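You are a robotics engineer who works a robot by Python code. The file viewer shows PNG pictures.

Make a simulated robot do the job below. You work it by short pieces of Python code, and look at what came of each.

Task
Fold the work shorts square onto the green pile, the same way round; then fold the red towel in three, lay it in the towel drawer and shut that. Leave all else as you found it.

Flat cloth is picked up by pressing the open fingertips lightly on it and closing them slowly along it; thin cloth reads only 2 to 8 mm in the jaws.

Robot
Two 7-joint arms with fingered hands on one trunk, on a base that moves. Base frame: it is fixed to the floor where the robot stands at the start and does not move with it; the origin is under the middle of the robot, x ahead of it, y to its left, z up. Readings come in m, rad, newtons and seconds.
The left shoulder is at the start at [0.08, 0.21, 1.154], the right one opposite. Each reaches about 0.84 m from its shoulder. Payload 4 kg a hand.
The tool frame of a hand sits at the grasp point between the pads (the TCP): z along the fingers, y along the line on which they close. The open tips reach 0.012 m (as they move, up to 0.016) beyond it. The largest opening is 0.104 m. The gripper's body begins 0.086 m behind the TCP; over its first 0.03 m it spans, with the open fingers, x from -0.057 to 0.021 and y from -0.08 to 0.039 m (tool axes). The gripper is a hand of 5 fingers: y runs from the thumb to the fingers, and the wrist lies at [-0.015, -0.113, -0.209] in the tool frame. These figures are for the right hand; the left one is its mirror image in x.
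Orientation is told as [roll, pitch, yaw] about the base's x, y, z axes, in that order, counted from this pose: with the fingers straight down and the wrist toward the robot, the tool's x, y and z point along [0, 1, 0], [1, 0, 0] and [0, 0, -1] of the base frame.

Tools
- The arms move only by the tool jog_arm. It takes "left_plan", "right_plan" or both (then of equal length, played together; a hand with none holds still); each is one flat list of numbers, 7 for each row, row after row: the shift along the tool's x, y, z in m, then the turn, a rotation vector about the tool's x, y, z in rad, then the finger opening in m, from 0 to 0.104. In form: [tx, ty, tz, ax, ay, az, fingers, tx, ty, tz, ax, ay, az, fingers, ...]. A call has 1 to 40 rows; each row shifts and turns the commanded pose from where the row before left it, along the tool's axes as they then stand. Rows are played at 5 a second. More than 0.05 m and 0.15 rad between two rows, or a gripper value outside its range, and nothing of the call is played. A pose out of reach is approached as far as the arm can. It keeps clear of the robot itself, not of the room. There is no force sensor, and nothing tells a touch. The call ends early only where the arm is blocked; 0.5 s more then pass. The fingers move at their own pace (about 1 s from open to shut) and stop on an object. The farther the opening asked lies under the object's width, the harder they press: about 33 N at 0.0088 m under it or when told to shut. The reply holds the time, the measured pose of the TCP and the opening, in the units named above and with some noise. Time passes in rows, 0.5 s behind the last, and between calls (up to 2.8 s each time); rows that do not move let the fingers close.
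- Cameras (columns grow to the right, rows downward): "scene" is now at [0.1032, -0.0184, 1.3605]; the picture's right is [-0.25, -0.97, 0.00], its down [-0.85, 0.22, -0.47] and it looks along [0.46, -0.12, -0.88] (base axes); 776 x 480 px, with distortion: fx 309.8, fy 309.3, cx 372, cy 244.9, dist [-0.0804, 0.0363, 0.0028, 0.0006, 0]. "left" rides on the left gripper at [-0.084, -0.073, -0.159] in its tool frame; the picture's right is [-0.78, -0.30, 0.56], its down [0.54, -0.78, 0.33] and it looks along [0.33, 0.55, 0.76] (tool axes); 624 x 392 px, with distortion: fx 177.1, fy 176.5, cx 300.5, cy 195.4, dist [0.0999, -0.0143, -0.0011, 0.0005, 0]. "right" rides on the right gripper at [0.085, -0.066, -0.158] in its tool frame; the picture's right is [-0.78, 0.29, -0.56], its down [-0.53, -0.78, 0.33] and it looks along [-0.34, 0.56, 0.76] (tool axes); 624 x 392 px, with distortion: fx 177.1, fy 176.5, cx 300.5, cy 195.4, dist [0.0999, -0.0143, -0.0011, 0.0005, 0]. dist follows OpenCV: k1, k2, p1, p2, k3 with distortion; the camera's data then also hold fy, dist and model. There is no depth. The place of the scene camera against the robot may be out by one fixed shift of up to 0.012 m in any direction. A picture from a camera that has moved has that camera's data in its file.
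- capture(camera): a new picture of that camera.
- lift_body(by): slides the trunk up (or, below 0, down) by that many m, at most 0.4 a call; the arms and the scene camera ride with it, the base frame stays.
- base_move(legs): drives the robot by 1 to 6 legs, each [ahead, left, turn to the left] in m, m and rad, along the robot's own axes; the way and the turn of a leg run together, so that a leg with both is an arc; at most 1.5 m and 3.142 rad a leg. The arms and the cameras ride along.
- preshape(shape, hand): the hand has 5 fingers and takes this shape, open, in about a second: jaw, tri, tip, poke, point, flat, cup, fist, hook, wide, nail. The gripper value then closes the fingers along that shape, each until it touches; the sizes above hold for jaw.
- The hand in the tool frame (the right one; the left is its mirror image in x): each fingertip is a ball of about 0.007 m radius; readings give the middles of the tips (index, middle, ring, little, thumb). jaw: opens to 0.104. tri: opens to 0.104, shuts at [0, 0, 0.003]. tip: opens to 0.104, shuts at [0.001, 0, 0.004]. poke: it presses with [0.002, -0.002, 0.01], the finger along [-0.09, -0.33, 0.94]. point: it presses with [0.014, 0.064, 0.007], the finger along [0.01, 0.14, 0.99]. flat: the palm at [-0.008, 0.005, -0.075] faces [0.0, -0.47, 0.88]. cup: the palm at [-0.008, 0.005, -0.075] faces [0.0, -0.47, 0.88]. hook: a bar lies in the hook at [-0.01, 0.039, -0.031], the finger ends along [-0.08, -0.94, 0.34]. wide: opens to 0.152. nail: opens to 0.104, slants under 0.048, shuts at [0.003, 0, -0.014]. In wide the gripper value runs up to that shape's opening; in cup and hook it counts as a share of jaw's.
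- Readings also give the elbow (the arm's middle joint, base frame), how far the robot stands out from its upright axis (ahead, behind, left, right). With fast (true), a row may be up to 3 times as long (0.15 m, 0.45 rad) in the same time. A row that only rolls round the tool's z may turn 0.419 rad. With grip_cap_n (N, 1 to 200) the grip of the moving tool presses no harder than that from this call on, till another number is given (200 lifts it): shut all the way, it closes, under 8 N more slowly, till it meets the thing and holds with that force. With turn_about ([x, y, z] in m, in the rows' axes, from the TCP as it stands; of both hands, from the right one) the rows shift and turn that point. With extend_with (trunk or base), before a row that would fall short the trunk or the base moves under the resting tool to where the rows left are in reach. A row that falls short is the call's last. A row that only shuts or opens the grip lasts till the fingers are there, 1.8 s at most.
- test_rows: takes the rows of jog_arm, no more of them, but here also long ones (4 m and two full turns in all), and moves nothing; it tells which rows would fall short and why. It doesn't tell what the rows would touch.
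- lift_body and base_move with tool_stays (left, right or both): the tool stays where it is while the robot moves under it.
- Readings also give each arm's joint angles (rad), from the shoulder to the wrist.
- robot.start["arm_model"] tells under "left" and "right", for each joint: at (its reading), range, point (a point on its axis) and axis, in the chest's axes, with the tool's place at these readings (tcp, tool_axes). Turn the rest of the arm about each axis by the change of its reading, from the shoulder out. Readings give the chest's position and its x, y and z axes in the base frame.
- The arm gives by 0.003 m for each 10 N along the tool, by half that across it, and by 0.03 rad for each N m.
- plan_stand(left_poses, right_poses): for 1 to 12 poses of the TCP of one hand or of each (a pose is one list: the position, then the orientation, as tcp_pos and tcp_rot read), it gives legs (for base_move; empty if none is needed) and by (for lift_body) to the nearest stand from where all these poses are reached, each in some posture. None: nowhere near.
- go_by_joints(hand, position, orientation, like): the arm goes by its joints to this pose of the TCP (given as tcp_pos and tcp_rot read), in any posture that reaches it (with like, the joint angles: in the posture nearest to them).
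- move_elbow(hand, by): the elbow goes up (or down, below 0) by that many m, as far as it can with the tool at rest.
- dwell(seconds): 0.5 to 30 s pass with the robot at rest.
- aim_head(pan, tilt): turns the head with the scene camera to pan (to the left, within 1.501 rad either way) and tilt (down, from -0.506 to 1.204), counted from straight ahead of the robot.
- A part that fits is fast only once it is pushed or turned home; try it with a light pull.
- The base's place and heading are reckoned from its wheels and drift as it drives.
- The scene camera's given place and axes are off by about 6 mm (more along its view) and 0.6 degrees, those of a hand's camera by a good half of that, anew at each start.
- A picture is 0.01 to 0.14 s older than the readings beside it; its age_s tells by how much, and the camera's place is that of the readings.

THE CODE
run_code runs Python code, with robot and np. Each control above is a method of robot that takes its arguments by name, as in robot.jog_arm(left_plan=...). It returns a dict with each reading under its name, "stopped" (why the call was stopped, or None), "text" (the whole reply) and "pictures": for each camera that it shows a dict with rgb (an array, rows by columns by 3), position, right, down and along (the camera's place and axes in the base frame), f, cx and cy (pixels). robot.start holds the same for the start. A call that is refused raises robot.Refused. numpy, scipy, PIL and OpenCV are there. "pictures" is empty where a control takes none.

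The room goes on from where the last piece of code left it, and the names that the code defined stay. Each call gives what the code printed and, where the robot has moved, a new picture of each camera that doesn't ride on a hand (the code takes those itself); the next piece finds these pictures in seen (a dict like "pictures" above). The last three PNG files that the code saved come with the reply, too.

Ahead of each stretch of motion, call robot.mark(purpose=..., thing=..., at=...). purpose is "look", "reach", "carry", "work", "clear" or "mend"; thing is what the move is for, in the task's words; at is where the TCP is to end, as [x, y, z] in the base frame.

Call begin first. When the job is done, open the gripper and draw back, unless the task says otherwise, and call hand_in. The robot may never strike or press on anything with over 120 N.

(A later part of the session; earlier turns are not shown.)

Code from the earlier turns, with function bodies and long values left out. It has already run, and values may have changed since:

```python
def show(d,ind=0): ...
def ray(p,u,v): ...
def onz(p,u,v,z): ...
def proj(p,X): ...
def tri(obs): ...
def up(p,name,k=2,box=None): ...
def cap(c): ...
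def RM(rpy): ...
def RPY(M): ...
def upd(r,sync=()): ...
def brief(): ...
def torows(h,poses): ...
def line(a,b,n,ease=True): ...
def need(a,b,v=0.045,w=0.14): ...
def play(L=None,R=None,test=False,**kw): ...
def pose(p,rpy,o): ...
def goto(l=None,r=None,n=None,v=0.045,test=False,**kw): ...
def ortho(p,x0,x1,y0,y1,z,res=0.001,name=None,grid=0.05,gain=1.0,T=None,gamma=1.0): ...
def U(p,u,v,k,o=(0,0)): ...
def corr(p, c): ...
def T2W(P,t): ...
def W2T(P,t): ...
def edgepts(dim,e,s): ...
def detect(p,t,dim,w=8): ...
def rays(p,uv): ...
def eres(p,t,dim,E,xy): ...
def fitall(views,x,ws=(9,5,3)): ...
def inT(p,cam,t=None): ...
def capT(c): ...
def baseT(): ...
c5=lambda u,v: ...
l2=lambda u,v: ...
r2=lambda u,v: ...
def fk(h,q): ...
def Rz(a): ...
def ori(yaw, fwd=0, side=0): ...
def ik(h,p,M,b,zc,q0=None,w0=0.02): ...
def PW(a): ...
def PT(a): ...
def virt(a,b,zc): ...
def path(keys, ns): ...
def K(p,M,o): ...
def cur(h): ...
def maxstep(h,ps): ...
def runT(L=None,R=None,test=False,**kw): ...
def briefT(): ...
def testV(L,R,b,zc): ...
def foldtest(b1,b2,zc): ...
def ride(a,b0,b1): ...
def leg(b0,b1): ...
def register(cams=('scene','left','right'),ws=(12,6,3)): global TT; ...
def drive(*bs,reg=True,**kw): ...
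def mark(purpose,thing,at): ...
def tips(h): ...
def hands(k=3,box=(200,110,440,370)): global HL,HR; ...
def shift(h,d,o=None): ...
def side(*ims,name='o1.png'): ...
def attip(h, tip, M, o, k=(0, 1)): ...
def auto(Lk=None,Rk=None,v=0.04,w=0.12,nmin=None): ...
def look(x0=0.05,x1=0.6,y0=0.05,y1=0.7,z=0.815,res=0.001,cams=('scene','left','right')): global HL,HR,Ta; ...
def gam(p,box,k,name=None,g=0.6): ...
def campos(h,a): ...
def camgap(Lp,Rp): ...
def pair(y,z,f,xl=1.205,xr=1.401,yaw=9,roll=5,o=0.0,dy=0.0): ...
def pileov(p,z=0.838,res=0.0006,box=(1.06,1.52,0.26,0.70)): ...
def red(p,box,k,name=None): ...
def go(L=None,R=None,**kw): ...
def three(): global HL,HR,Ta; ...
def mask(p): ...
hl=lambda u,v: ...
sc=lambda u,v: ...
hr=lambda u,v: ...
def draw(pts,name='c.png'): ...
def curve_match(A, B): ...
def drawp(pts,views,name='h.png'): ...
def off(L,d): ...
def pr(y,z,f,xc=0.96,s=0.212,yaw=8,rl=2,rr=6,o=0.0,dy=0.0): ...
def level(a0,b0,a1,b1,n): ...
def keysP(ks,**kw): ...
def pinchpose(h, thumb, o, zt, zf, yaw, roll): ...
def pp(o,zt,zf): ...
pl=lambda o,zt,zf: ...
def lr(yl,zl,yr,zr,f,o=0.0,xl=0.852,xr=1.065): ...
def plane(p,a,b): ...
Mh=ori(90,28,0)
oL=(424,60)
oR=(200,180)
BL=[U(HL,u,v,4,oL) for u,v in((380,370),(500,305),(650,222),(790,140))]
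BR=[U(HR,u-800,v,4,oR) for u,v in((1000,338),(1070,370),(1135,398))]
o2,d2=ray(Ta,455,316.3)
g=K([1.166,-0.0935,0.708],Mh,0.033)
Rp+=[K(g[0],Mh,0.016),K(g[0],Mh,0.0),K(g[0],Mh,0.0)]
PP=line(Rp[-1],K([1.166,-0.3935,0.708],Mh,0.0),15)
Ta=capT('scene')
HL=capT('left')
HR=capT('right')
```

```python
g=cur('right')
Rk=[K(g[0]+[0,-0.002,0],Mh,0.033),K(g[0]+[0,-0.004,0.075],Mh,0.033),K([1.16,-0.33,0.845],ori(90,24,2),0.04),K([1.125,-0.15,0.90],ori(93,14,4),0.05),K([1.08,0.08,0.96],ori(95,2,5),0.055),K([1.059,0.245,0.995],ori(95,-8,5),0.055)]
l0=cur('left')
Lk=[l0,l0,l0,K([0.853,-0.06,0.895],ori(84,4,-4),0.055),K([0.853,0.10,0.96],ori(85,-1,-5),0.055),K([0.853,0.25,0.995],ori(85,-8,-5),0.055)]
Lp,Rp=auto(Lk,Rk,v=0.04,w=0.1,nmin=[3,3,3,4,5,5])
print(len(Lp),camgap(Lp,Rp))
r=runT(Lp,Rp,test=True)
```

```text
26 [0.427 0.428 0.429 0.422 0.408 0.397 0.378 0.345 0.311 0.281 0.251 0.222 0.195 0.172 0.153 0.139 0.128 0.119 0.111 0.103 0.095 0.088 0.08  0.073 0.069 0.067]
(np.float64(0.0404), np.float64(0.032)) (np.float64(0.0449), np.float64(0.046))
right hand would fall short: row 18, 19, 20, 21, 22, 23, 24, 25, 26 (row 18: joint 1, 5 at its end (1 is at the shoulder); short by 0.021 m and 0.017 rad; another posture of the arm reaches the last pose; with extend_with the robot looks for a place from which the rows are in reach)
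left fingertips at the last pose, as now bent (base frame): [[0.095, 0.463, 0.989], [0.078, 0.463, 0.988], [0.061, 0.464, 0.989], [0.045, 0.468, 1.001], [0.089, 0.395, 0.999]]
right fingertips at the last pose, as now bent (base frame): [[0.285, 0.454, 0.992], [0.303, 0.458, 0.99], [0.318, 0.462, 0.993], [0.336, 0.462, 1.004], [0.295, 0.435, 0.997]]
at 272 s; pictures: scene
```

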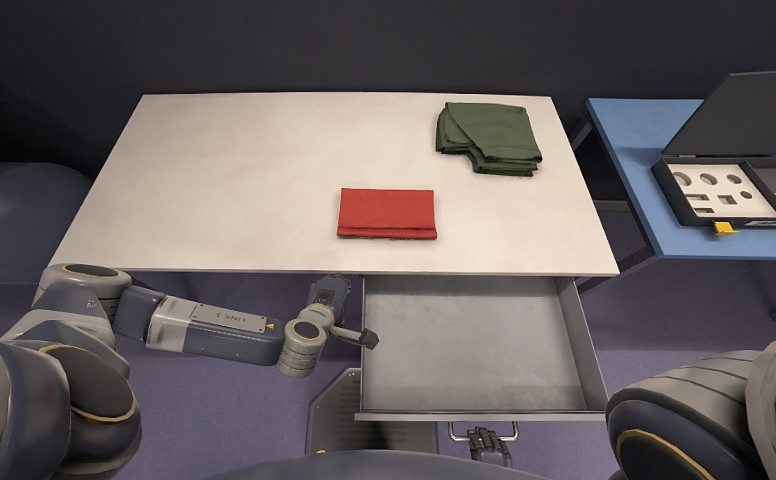

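```python
def tryR(mid):
    Rk=[K(g[0]+[0,-0.002,0],Mh,0.033),K(g[0]+[0,-0.004,0.075],Mh,0.033)]+mid+[K([1.059,0.245,0.995],ori(95,-8,5),0.055)]
    Lp,Rp=auto(Lk,Rk,v=0.04,w=0.1,nmin=[3,3,3,4,5,5])
    t=robot.test_rows(left_plan=torows('left',[PW(x) for x in Lp]),right_plan=torows('right',[PW(x) for x in Rp]))['text']
    print(len(Lp),t.split('left fingertips')[0][:260].strip());return Lp,Rp
V=[]
V.append(tryR([K([1.16,-0.33,0.83],ori(90,15,0),0.04),K([1.14,-0.15,0.87],ori(90,3,0),0.05),K([1.09,0.08,0.94],ori(93,-4,3),0.055)]))
V.append(tryR([K([1.15,-0.33,0.84],ori(90,24,-3),0.04),K([1.11,-0.15,0.89],ori(90,12,-3),0.05),K([1.075,0.08,0.95],ori(93,0,2),0.055)]))
V.append(tryR([K([1.14,-0.33,0.83],ori(90,18,0),0.04),K([1.08,-0.15,0.87],ori(94,6,3),0.05),K([1.065,0.08,0.94],ori(95,-2,5),0.055)]))
V.append(tryR([K([1.17,-0.33,0.84],ori(88,20,0),0.04),K([1.16,-0.15,0.89],ori(86,8,0),0.05),K([1.11,0.08,0.95],ori(90,-2,2),0.055)]))
```

```text
26 right hand would fall short: row 16, 17, 18, 19, 20, 21, 22, 23, 24, 25, 26 (row 16: joint 1, 5 at its end (1 is at the shoulder); short by 0.008 m and 0.017 rad; another posture of the arm reaches the last pose; with extend_with the robot looks for a place fr
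26 every row is in reach
26 every row is in reach
26 right hand would fall short: row 17, 18, 19, 20, 21, 22, 23, 24, 25, 26 (row 17: joint 1, 2, 5 at its end (1 is at the shoulder); short by 0.022 m and 0.017 rad; another posture of the arm reaches the last pose; with extend_with the robot looks for a place fro
at 272 s; pictures: scene
```

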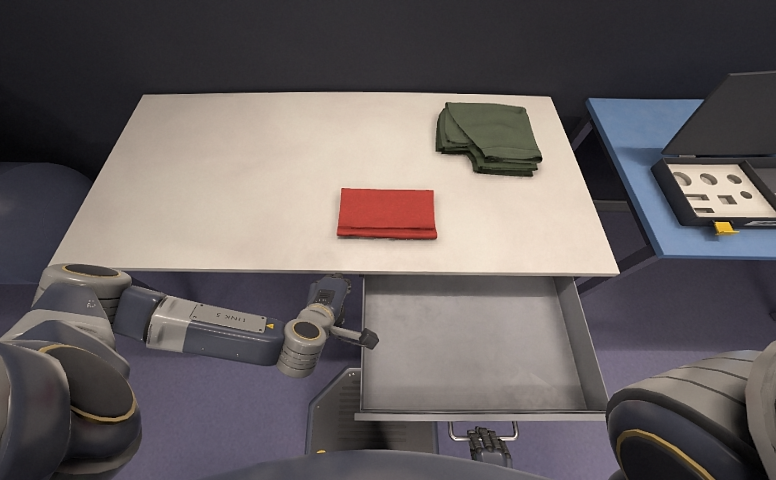

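```python
Lp,Rp=V[2]
mark('reach','folded red towel',[1.059,0.25,0.815])
r=go(L=Lp,R=Rp)
look(0.76,1.16,0.03,0.35,0.815,0.0007)
side(gam(HL,(0,0,624,392),1.5),gam(HR,(0,0,624,392),1.5),name='h.png')
```

```text
t 279.2 stopped None baseT [ 0.924  -0.4228  1.5747] chest z 1.3651
  left [0.8529 0.247  0.997 ] err [-0.0001 -0.003   0.002 ] rot err [-0.004  0.     0.   ] open 0.0541 elbow [ 0.628 -0.062  1.3  ] q [0.227, 1.342, -1.737, 0.824, 1.25, -0.826, 0.7]
  right [1.0593 0.2419 0.9981] err [ 0.0003 -0.0031  0.0031] rot err [-0.005 -0.001 -0.004] open 0.0544 elbow [ 1.187 -0.126  1.163] q [0.195, 0.887, -0.588, 0.925, 0.428, -1.185, 0.218]
at 279 s; pictures: scene, o1.png, h.png
```

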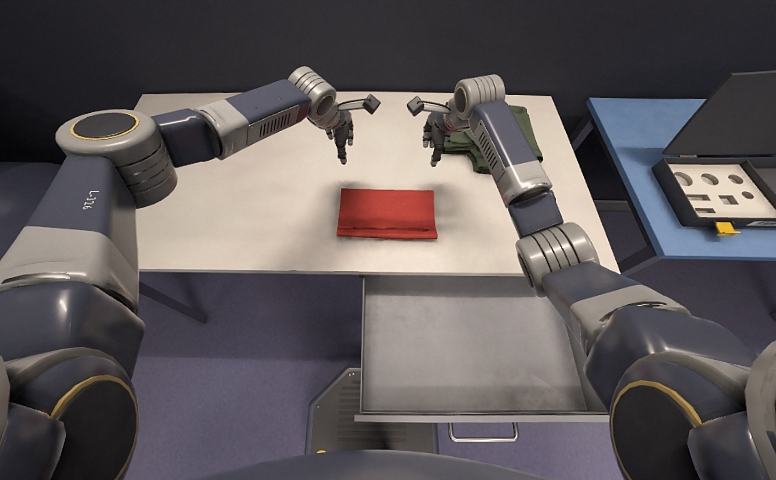

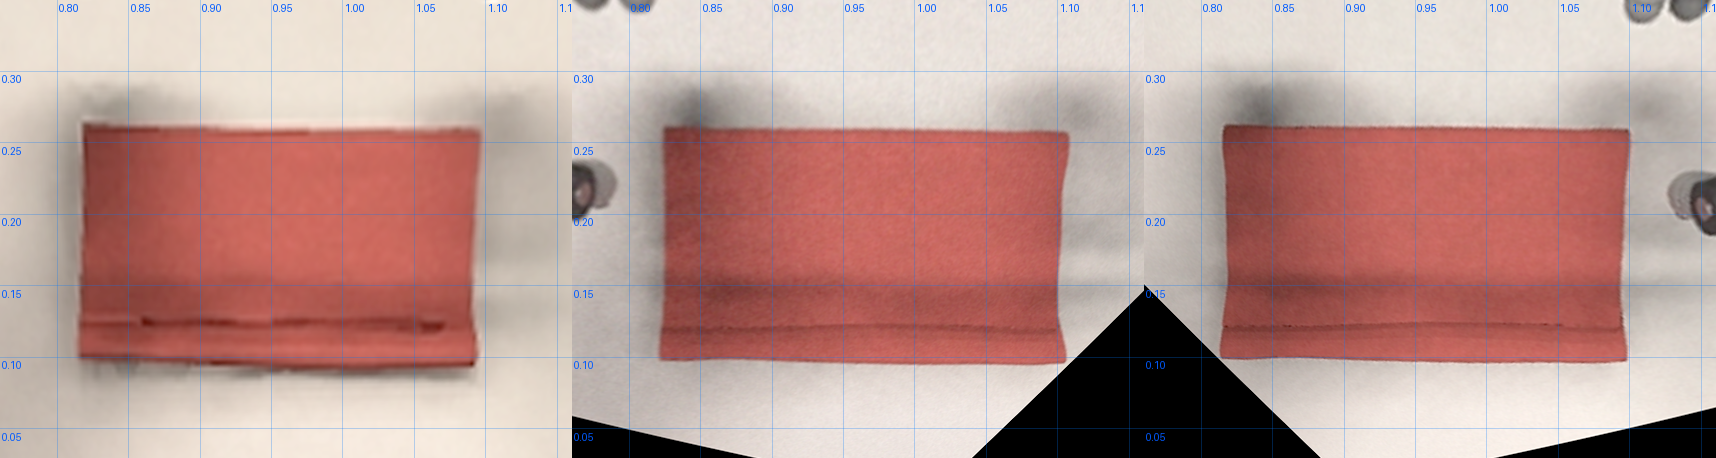

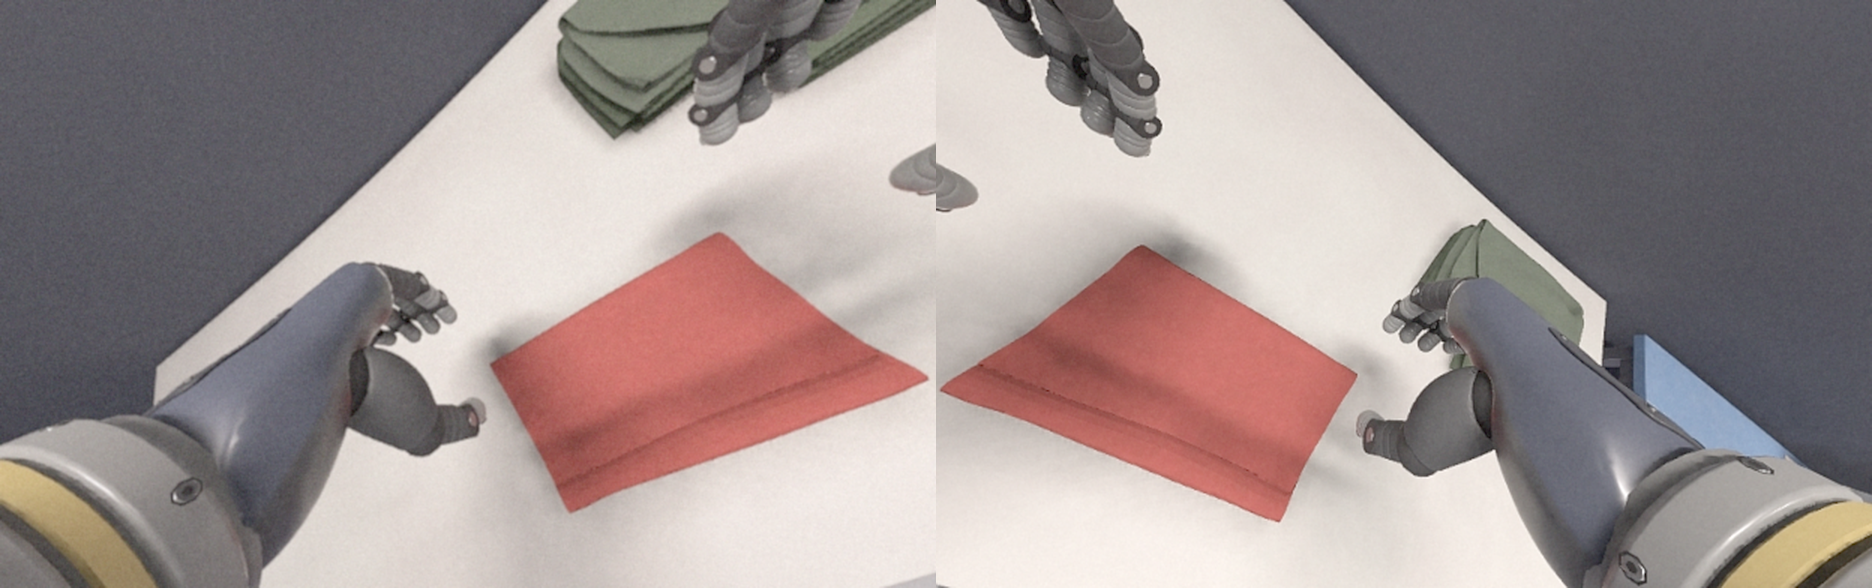

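```python
tl=(0.852,0.2215);tr=(1.062,0.218)
def pq(o,zt,zf,dy=0.0):
    a,f=pinchpose('left',(tl[0],tl[1]+dy),o,zt,zf,85,-5);b,_=pinchpose('right',(tr[0],tr[1]+dy),o,zt,zf,95,5);return a,b,f
A=[pq(0.05,0.8185,0.8065),pq(0.02,0.8185,0.8065),pq(0.012,0.8185,0.8075)]
print([round(a[2],1) for a in A])
r=testV([a[0] for a in A],[a[1] for a in A],baseT(),1.225)
r=robot.lift_body(by=-0.14);upd(r,('left','right'));print(r['stopped']);briefT()
look(0.76,1.16,0.08,0.35,0.818,0.0007)
hands(3,(230,170,400,330))
print(tips('left'),tips('right'))
```

```text
[-9.3, -17.6, -20.9]
every row is in reach

None
t 281.5 stopped None baseT [ 0.924  -0.4228  1.5747] chest z 1.2253
  left [0.8524 0.2467 0.8584] err [0. 0. 0.] rot err [0. 0. 0.] open 0.0541 elbow [ 0.628 -0.063  1.16 ] q [0.229, 1.34, -1.731, 0.827, 1.243, -0.829, 0.7]
  right [1.0599 0.2416 0.8582] err [0. 0. 0.] rot err [0. 0. 0.] open 0.0544 elbow [ 1.19  -0.125  1.024] q [0.201, 0.888, -0.602, 0.923, 0.435, -1.182, 0.223]
[[0.862  0.2789 0.8503]
 [0.8449 0.2804 0.8494]
 [0.8284 0.2835 0.85  ]
 [0.8118 0.288  0.8608]
 [0.8497 0.212  0.8601]] [[1.0505 0.275  0.8506]
 [1.0679 0.2766 0.8485]
 [1.0843 0.2785 0.851 ]
 [1.099  0.2828 0.8606]
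 [1.0628 0.2062 0.8596]]
at 282 s; pictures: scene, o1.png, h.png
```

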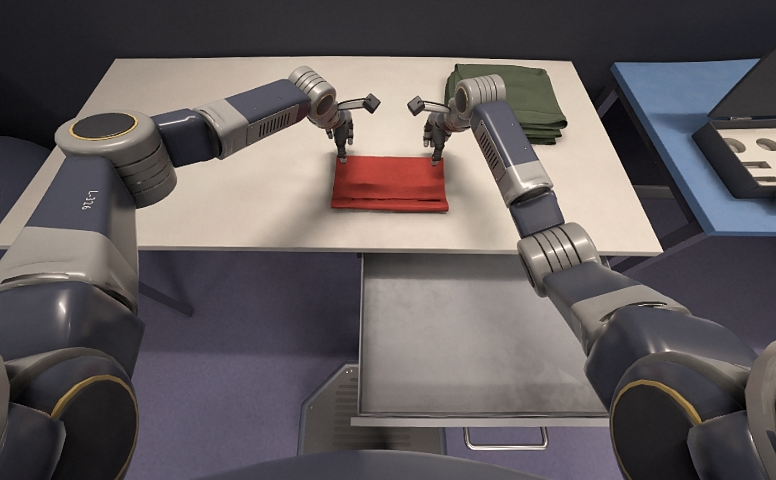

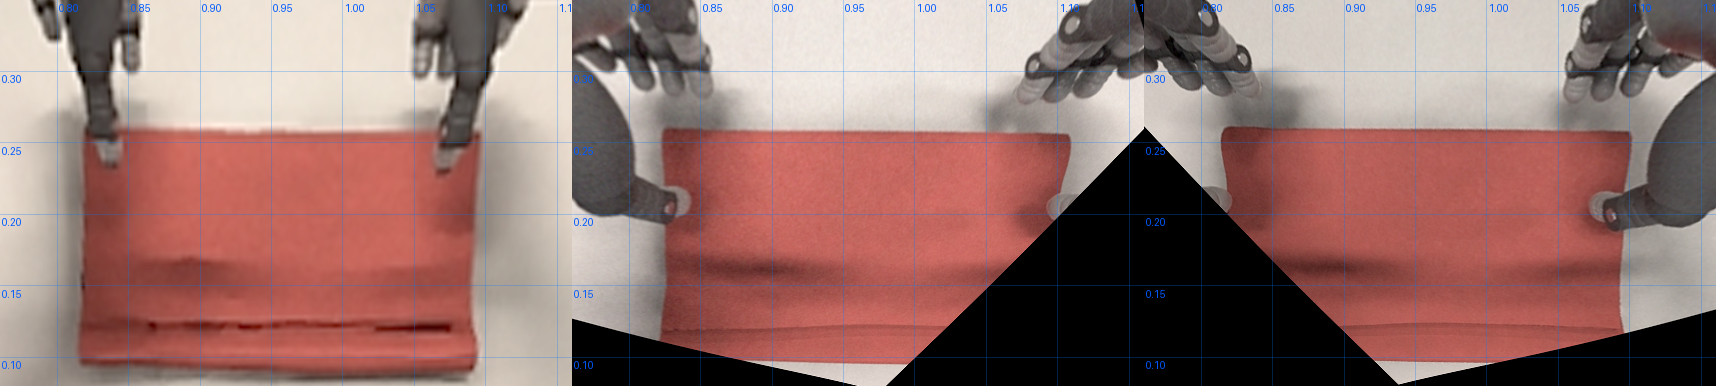

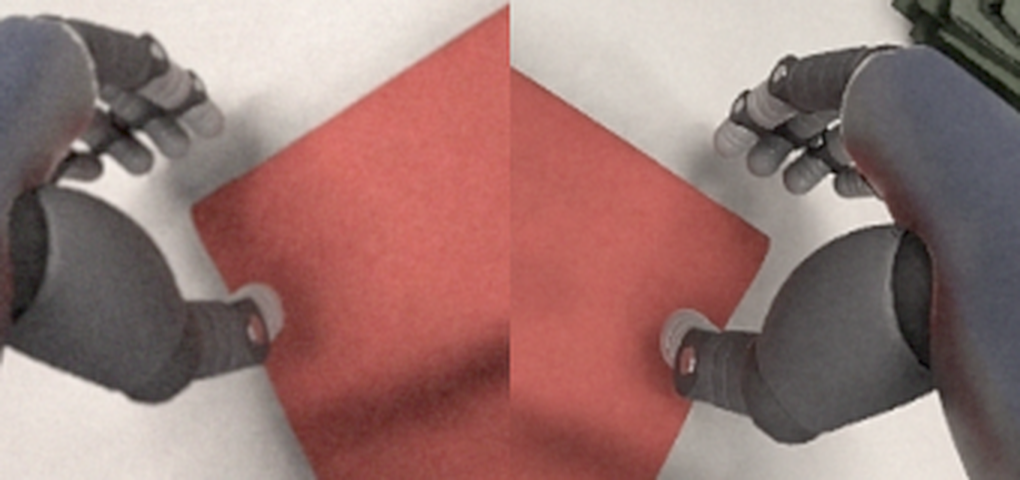

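```python
tl=(0.853,0.218);tr=(1.061,0.215)
a,b,_=pq(0.05,0.829,0.817);a2,b2,_=pq(0.05,0.8185,0.8066)
Lp,Rp=auto([a,a2],[b,b2],v=0.02,nmin=[3,2])
for o in (0.044,0.038,0.032,0.026):
    a,b,f=pq(o,0.8185,0.8066);Lp.append(a);Rp.append(b)
print(camgap(Lp,Rp))
mark('reach','folded red towel',Rp[-1][0])
r=go(L=Lp,R=Rp,grip_cap_n=15)
look(0.76,1.16,0.08,0.35,0.818,0.0007)
hands(3,(230,170,400,330))
side(gam(HL,(380,0,624,200),3.2),gam(HR,(0,0,244,200),3.2),name='c.png')
print(tips('left'),tips('right'))
```

```text
[0.067 0.064 0.063 0.063 0.063 0.063 0.063 0.063 0.062]
t 283.8 stopped None baseT [ 0.924  -0.4228  1.5747] chest z 1.2253
  left [0.8559 0.2386 0.8158] err [0.0013 0.0002 0.0001] rot err [-0.    -0.003  0.004] open 0.0233 elbow [ 0.662 -0.061  1.134] q [0.11, 1.257, -1.649, 0.585, 1.346, -0.881, 0.504]
  right [1.0584 0.2365 0.8161] err [-0.001   0.0012  0.0004] rot err [-0.002  0.005  0.003] open 0.0216 elbow [ 1.175 -0.112  1.036] q [0.129, 0.942, -0.579, 0.691, 0.476, -1.15, 0.183]
[[0.8629 0.2525 0.8101]
 [0.8468 0.2554 0.8083]
 [0.8297 0.2555 0.808 ]
 [0.8142 0.2619 0.8184]
 [0.857  0.2312 0.8198]] [[1.0501 0.2499 0.8088]
 [1.0677 0.2527 0.8071]
 [1.0837 0.2527 0.8094]
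 [1.0995 0.2581 0.8194]
 [1.0566 0.2291 0.8181]]
at 284 s; pictures: scene, o1.png, h.png, c.png
```

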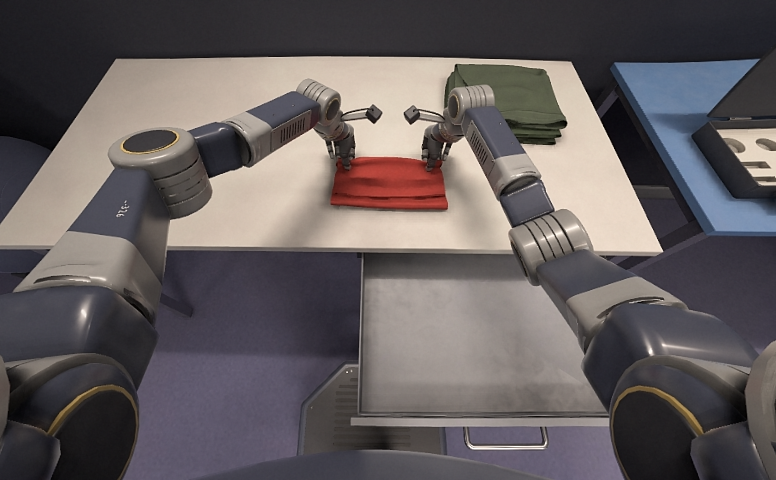

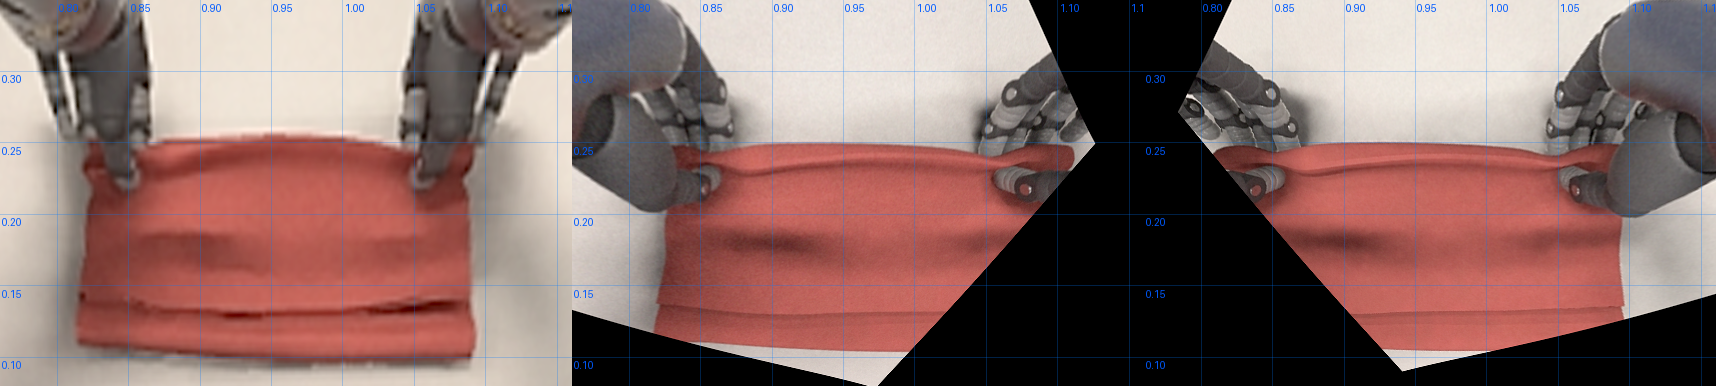

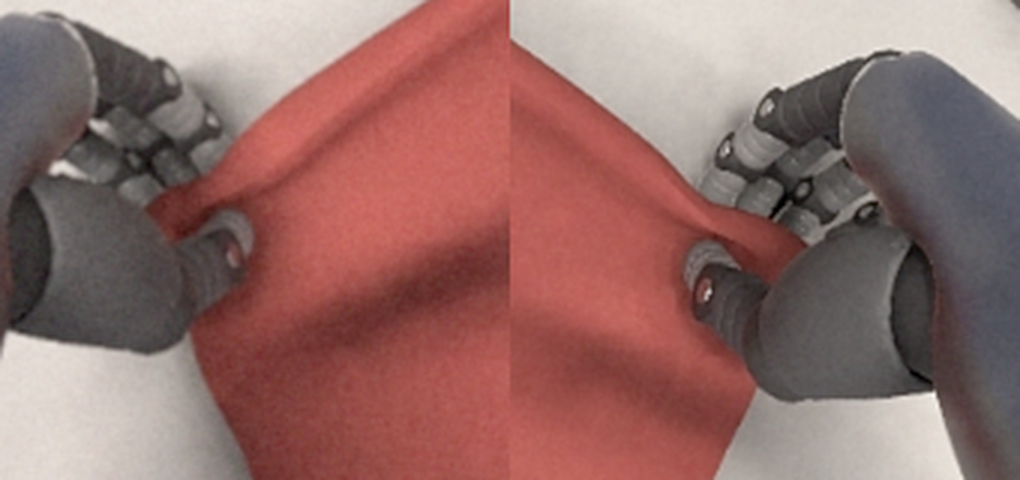

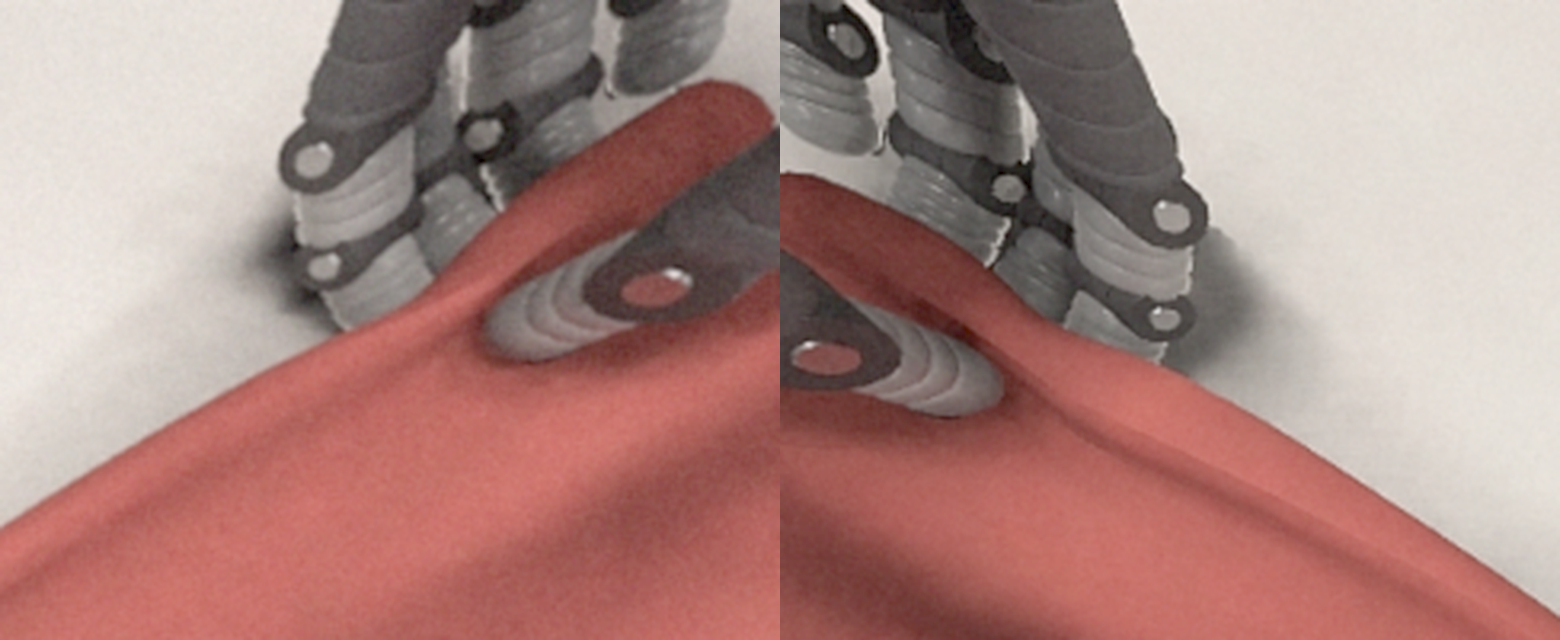

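```python
Lp=[shift('left',[0,-0.002*(i+1),0],o) for i,o in enumerate((0.018,0.012,0.006,0.0))];Rp=[shift('right',[0,-0.002*(i+1),0],o) for i,o in enumerate((0.018,0.012,0.006,0.0))]
Lp+=[Lp[-1]];Rp+=[Rp[-1]]
r=go(L=Lp,R=Rp)
look(0.76,1.16,0.08,0.35,0.818,0.0007)
hands(3,(230,170,400,330))
side(gam(HL,(380,0,624,200),3.2),gam(HR,(0,0,244,200),3.2),name='c.png')
print(tips('left'),tips('right'))
```

```text
t 285.7 stopped None baseT [ 0.924  -0.4228  1.5747] chest z 1.2253
  left [0.8555 0.2308 0.816 ] err [0.001  0.0004 0.0003] rot err [-0.001 -0.003  0.002] open 0.0119 elbow [ 0.653 -0.063  1.135] q [0.143, 1.257, -1.665, 0.649, 1.318, -0.883, 0.55]
  right [1.0588 0.2279 0.8166] err [-0.0006  0.0005  0.0009] rot err [-0.002  0.005  0.003] open 0.0115 elbow [ 1.178 -0.118  1.028] q [0.148, 0.911, -0.585, 0.756, 0.463, -1.175, 0.199]
[[0.8624 0.2418 0.8087]
 [0.8453 0.2435 0.8091]
 [0.8287 0.2419 0.8105]
 [0.8133 0.2479 0.8215]
 [0.8565 0.2227 0.817 ]] [[1.0514 0.2392 0.8097]
 [1.0684 0.2416 0.808 ]
 [1.0852 0.2378 0.8119]
 [1.1003 0.2428 0.8219]
 [1.0578 0.22   0.8174]]
at 286 s; pictures: scene, o1.png, h.png, c.png
```

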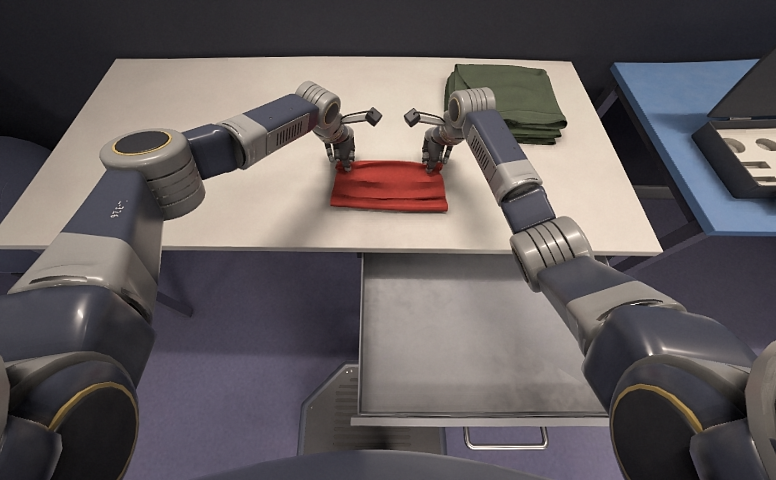

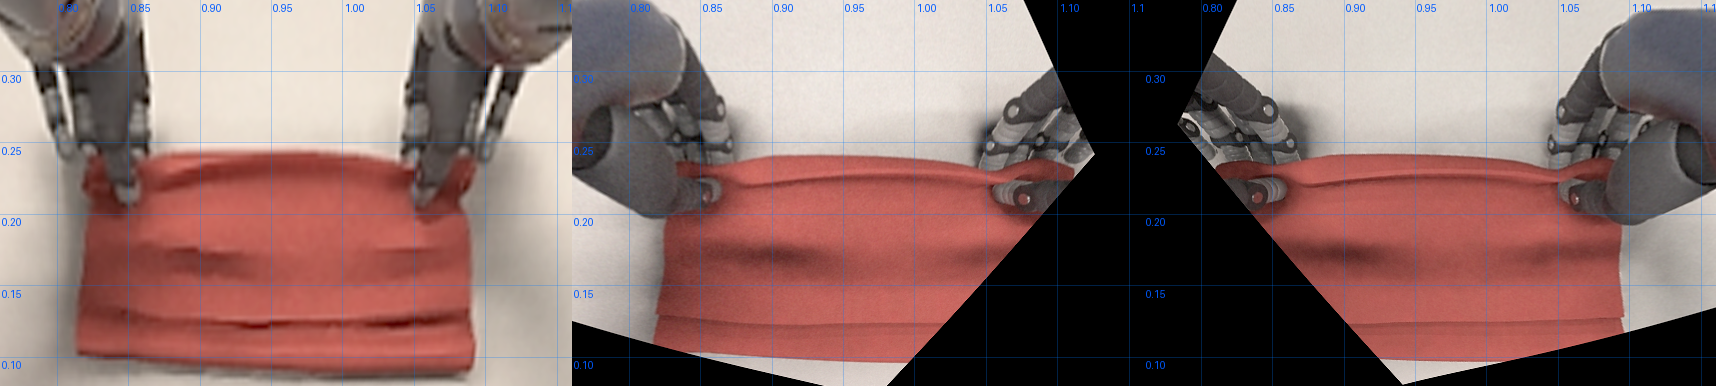

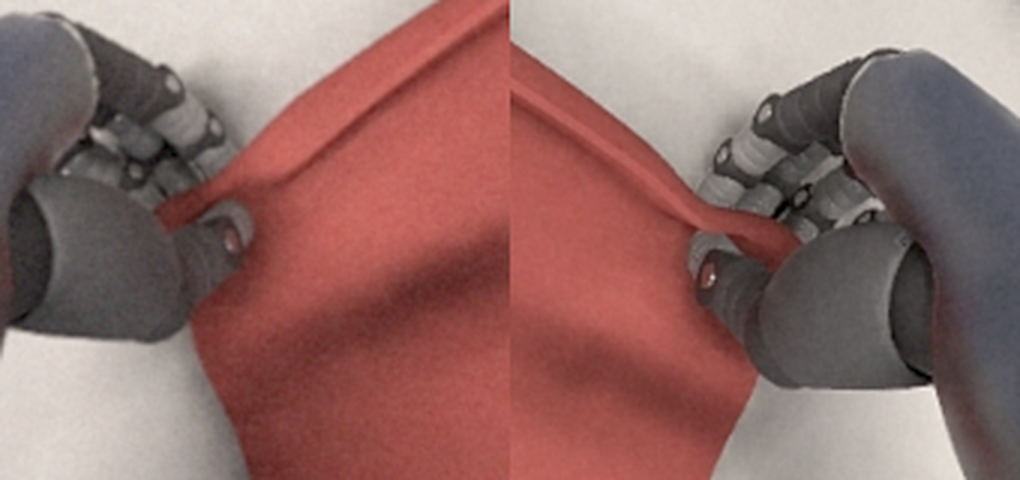

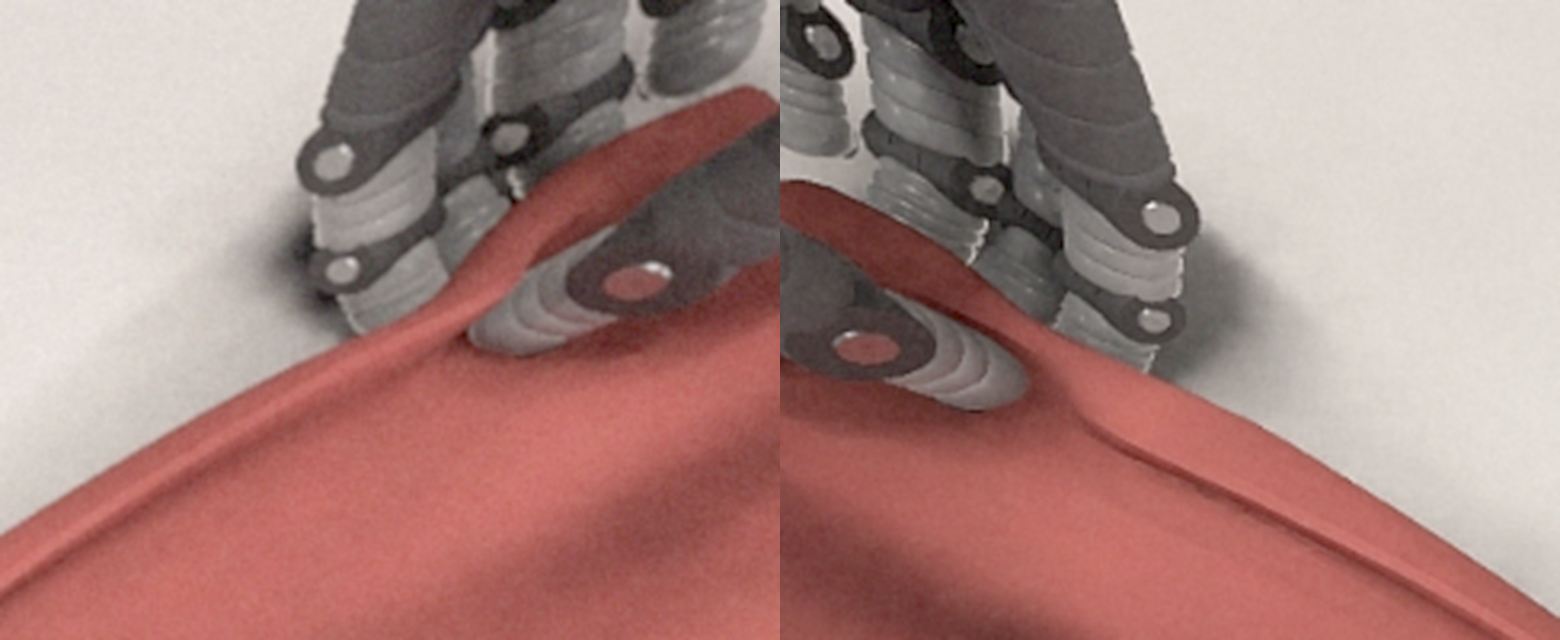

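```python
l0,r0=cur('left'),cur('right');print(l0[0],r0[0])
def pk(y,z,f,dx=0.0,o=0.0,dy=0.002):
    return K([0.854+dx,y+dy,z],ori(85,f,-5),o),K([1.060+dx,y,z],ori(95,f,5),o)
ks=[pk(0.215,0.865,-14),pk(0.17,0.925,-8),pk(0.115,0.965,-2)]
Lp,Rp=auto([k[0] for k in ks],[k[1] for k in ks],v=0.02,w=0.08,nmin=[4,4,5])
mark('carry','folded red towel',Rp[-1][0])
r=go(L=Lp,R=Rp)
Ta=capT('scene');HL=capT('left');HR=capT('right')
gam(Ta,(280,90,500,260),4.5,'c.png',g=0.7)
side(gam(HL,(130,0,624,392),1.8),gam(HR,(0,0,494,392),1.8),name='h.png')
```

```text
[0.8546 0.2304 0.8157] [1.0594 0.2274 0.8157]
t 288.7 stopped None baseT [ 0.924  -0.4228  1.5747] chest z 1.2256
  left [0.8548 0.117  0.9645] err [ 0.0008 -0.     -0.0005] rot err [ 0.002  0.002 -0.001] open 0.0102 elbow [ 0.537 -0.099  1.224] q [0.559, 1.555, -1.733, 1.681, 0.986, -1.075, 1.251]
  right [1.0592 0.115  0.9648] err [-0.0008 -0.     -0.0002] rot err [ 0.003 -0.001  0.001] open 0.0094 elbow [ 1.209 -0.188  0.978] q [0.387, 0.654, -0.637, 1.744, 0.335, -1.635, 0.347]
at 289 s; pictures: scene, c.png, h.png
```

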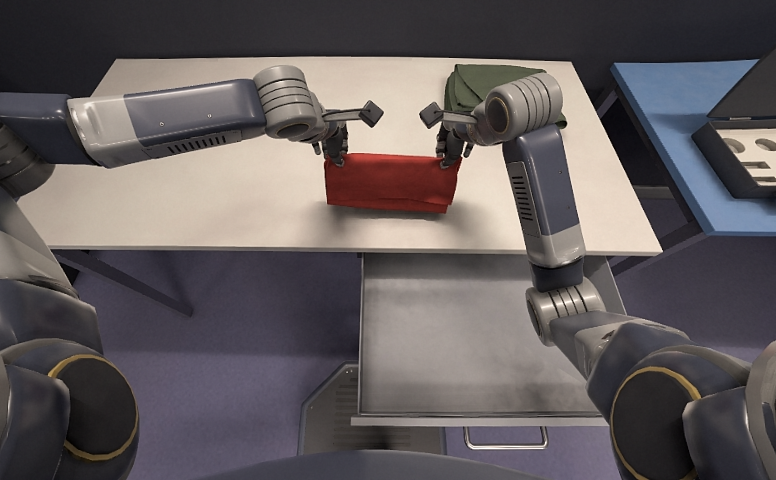

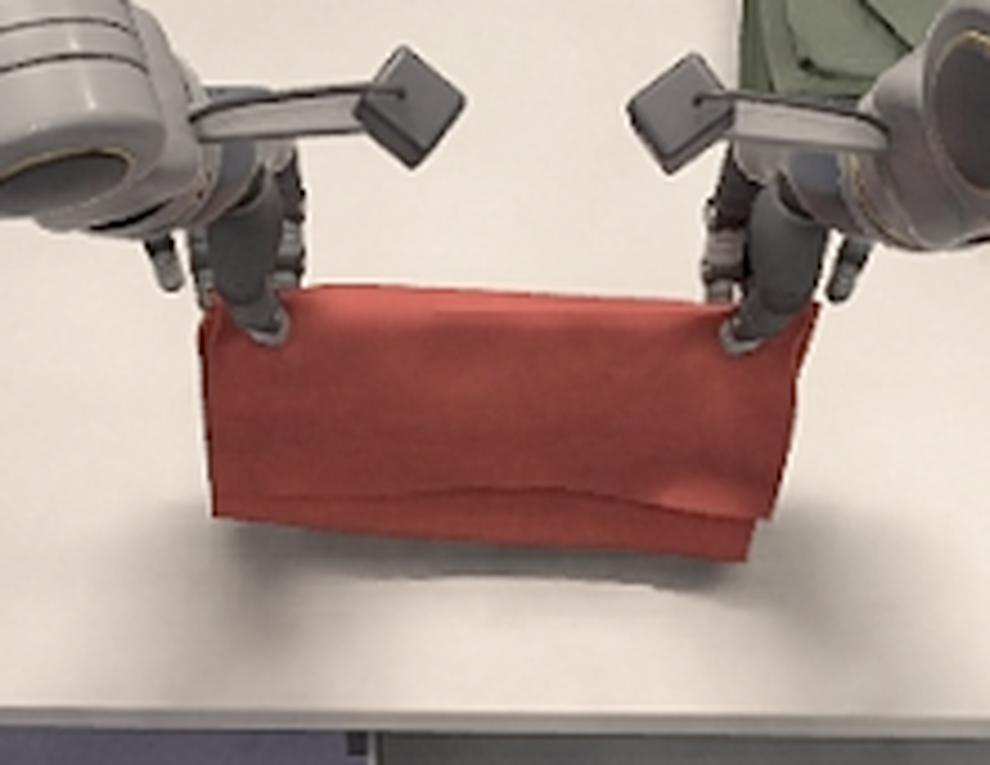

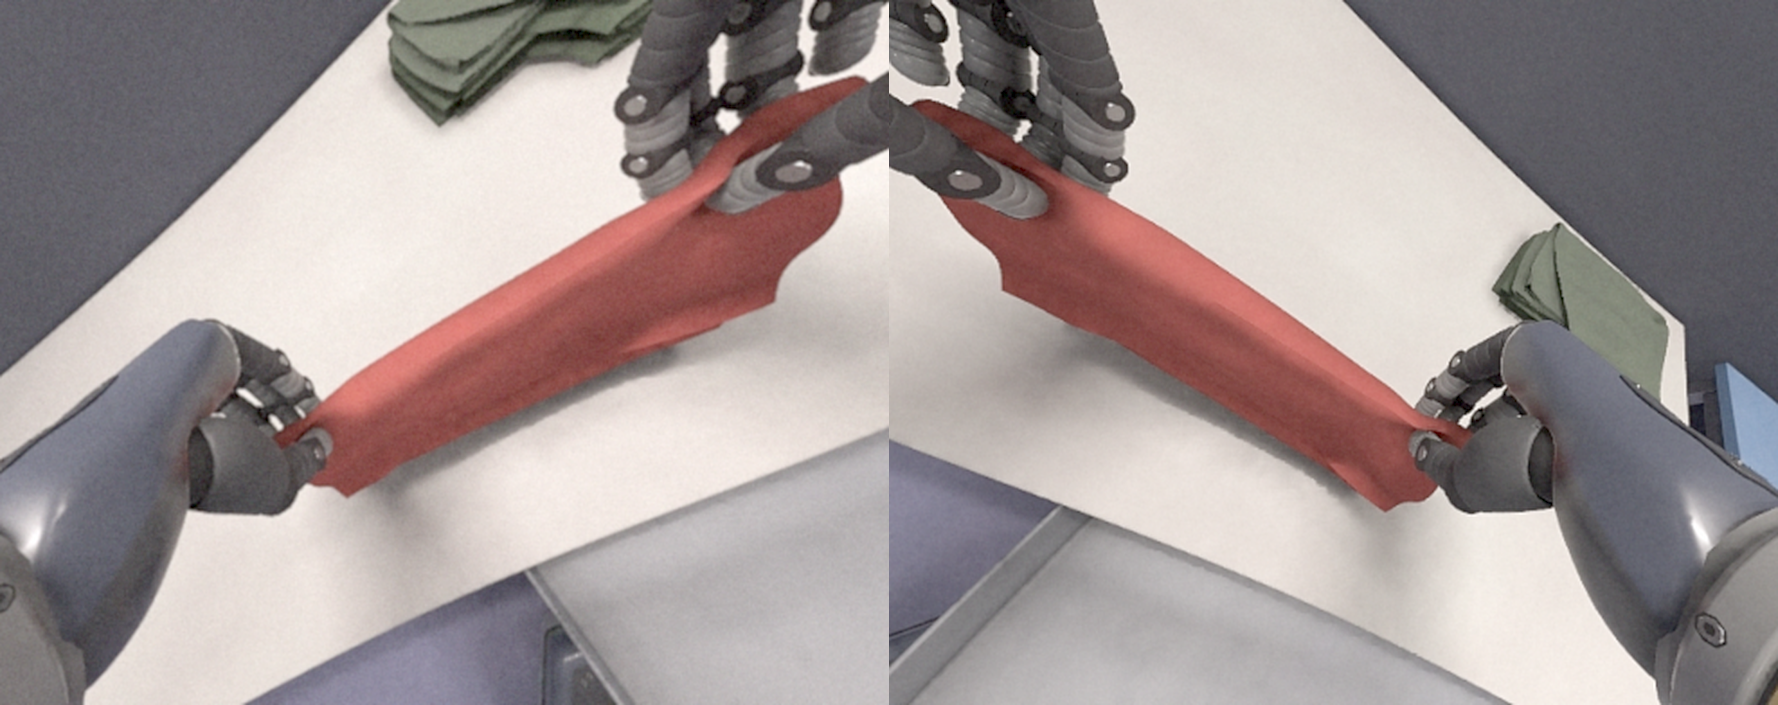

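```python
b3=[1.155,-0.70,np.pi/2];dx=0.231
ks=[pk(-0.24,0.90,0,dx),pk(-0.285,0.83,0,dx),pk(-0.24,0.76,-10,dx),pk(-0.16,0.69,-20,dx),pk(-0.11,0.70,-15,dx),pk(-0.14,0.85,0,dx)]
r=testV([k[0] for k in ks],[k[1] for k in ks],b3,1.2256)
for f in (0,20,40):
    r=testV(None,[ks[-1][1],K([1.2,-0.42,0.83],ori(90,f),0.03),K([1.17,-0.42,0.72],ori(90,f),0.03),K([1.17,-0.03,0.72],ori(90,f),0.03)],b3,1.2256)
Ta=capT('scene');gam(Ta,(280,90,500,260),4.5,'c.png',g=0.7)
```

```text
every row is in reach

every row is in reach

every row is in reach

every row is in reach
at 290 s; pictures: scene, c.png
```

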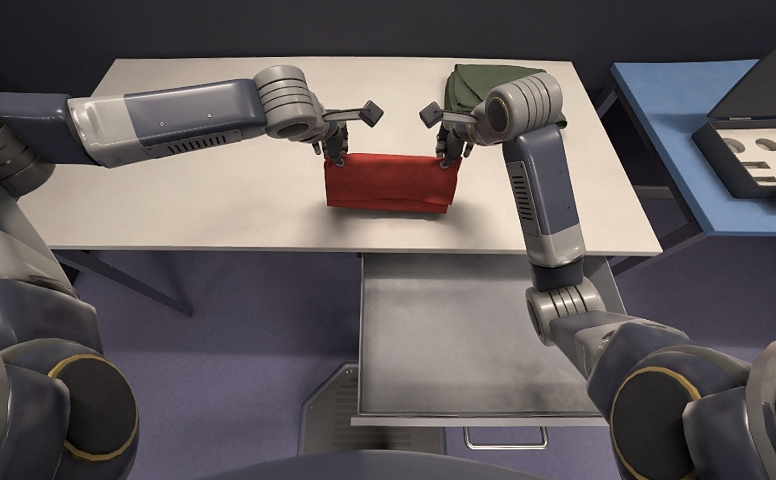

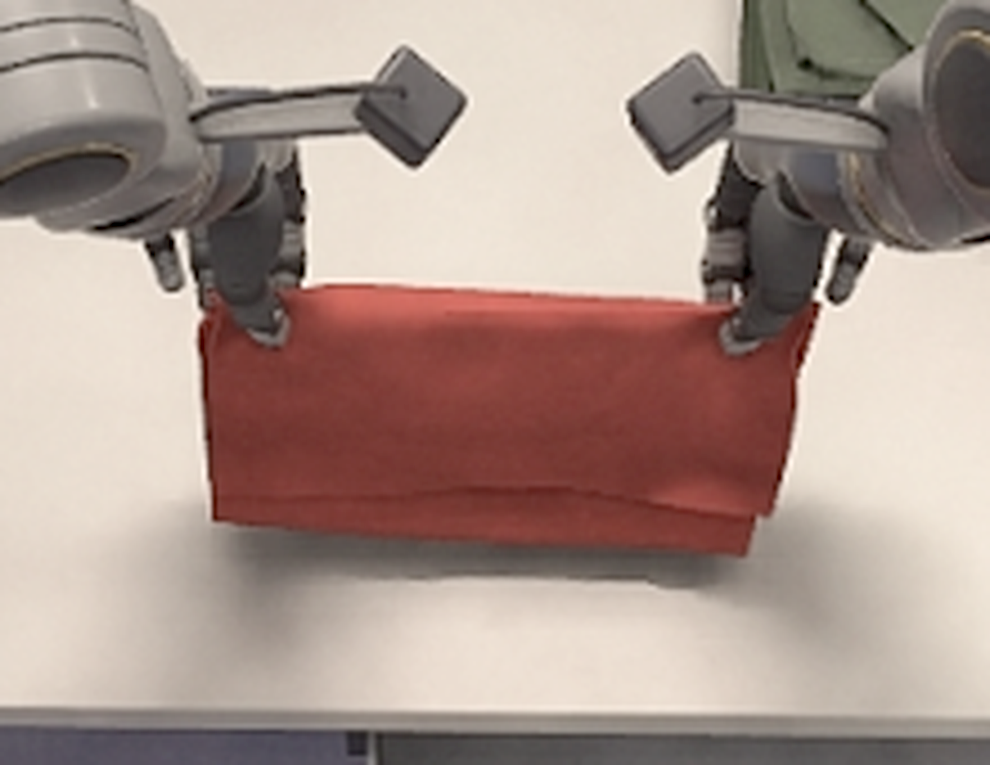

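```python
mark('carry','folded red towel',[1.291,-0.162,0.965])
r=drive([1.155,-0.70,90.2],reg=False)
register();briefT()
Ta=capT('scene');HL=capT('left');HR=capT('right')
gam(Ta,(200,60,600,330),3,'c.png',g=0.7)
side(gam(HL,(0,0,624,392),1.5),gam(HR,(0,0,624,392),1.5),name='h.png')
```

```text
legs [[-0.278, -0.23, -0.0]] stopped None odo baseT [ 1.1495 -0.7     1.5797]
register: change [-0.0004 -0.012   0.0088] n [[30, 23, 55, 20], [18, 0, 50, 19], [18, 24, 9, 0]] med 0.264
baseT [ 1.1448 -0.6981  1.5709] 90.0
t 292.6 stopped None baseT [ 1.1448 -0.6981  1.5709] chest z 1.2256
  left [ 1.0788 -0.1599  0.9649] err [0. 0. 0.] rot err [0. 0. 0.] open 0.0102 elbow [ 0.761 -0.376  1.224] q [0.559, 1.555, -1.733, 1.681, 0.988, -1.075, 1.25]
  right [ 1.2832 -0.1619  0.965 ] err [0. 0. 0.] rot err [0. 0. 0.] open 0.0094 elbow [ 1.433 -0.464  0.978] q [0.387, 0.654, -0.637, 1.744, 0.335, -1.637, 0.347]
at 293 s; pictures: scene, c.png, h.png
```

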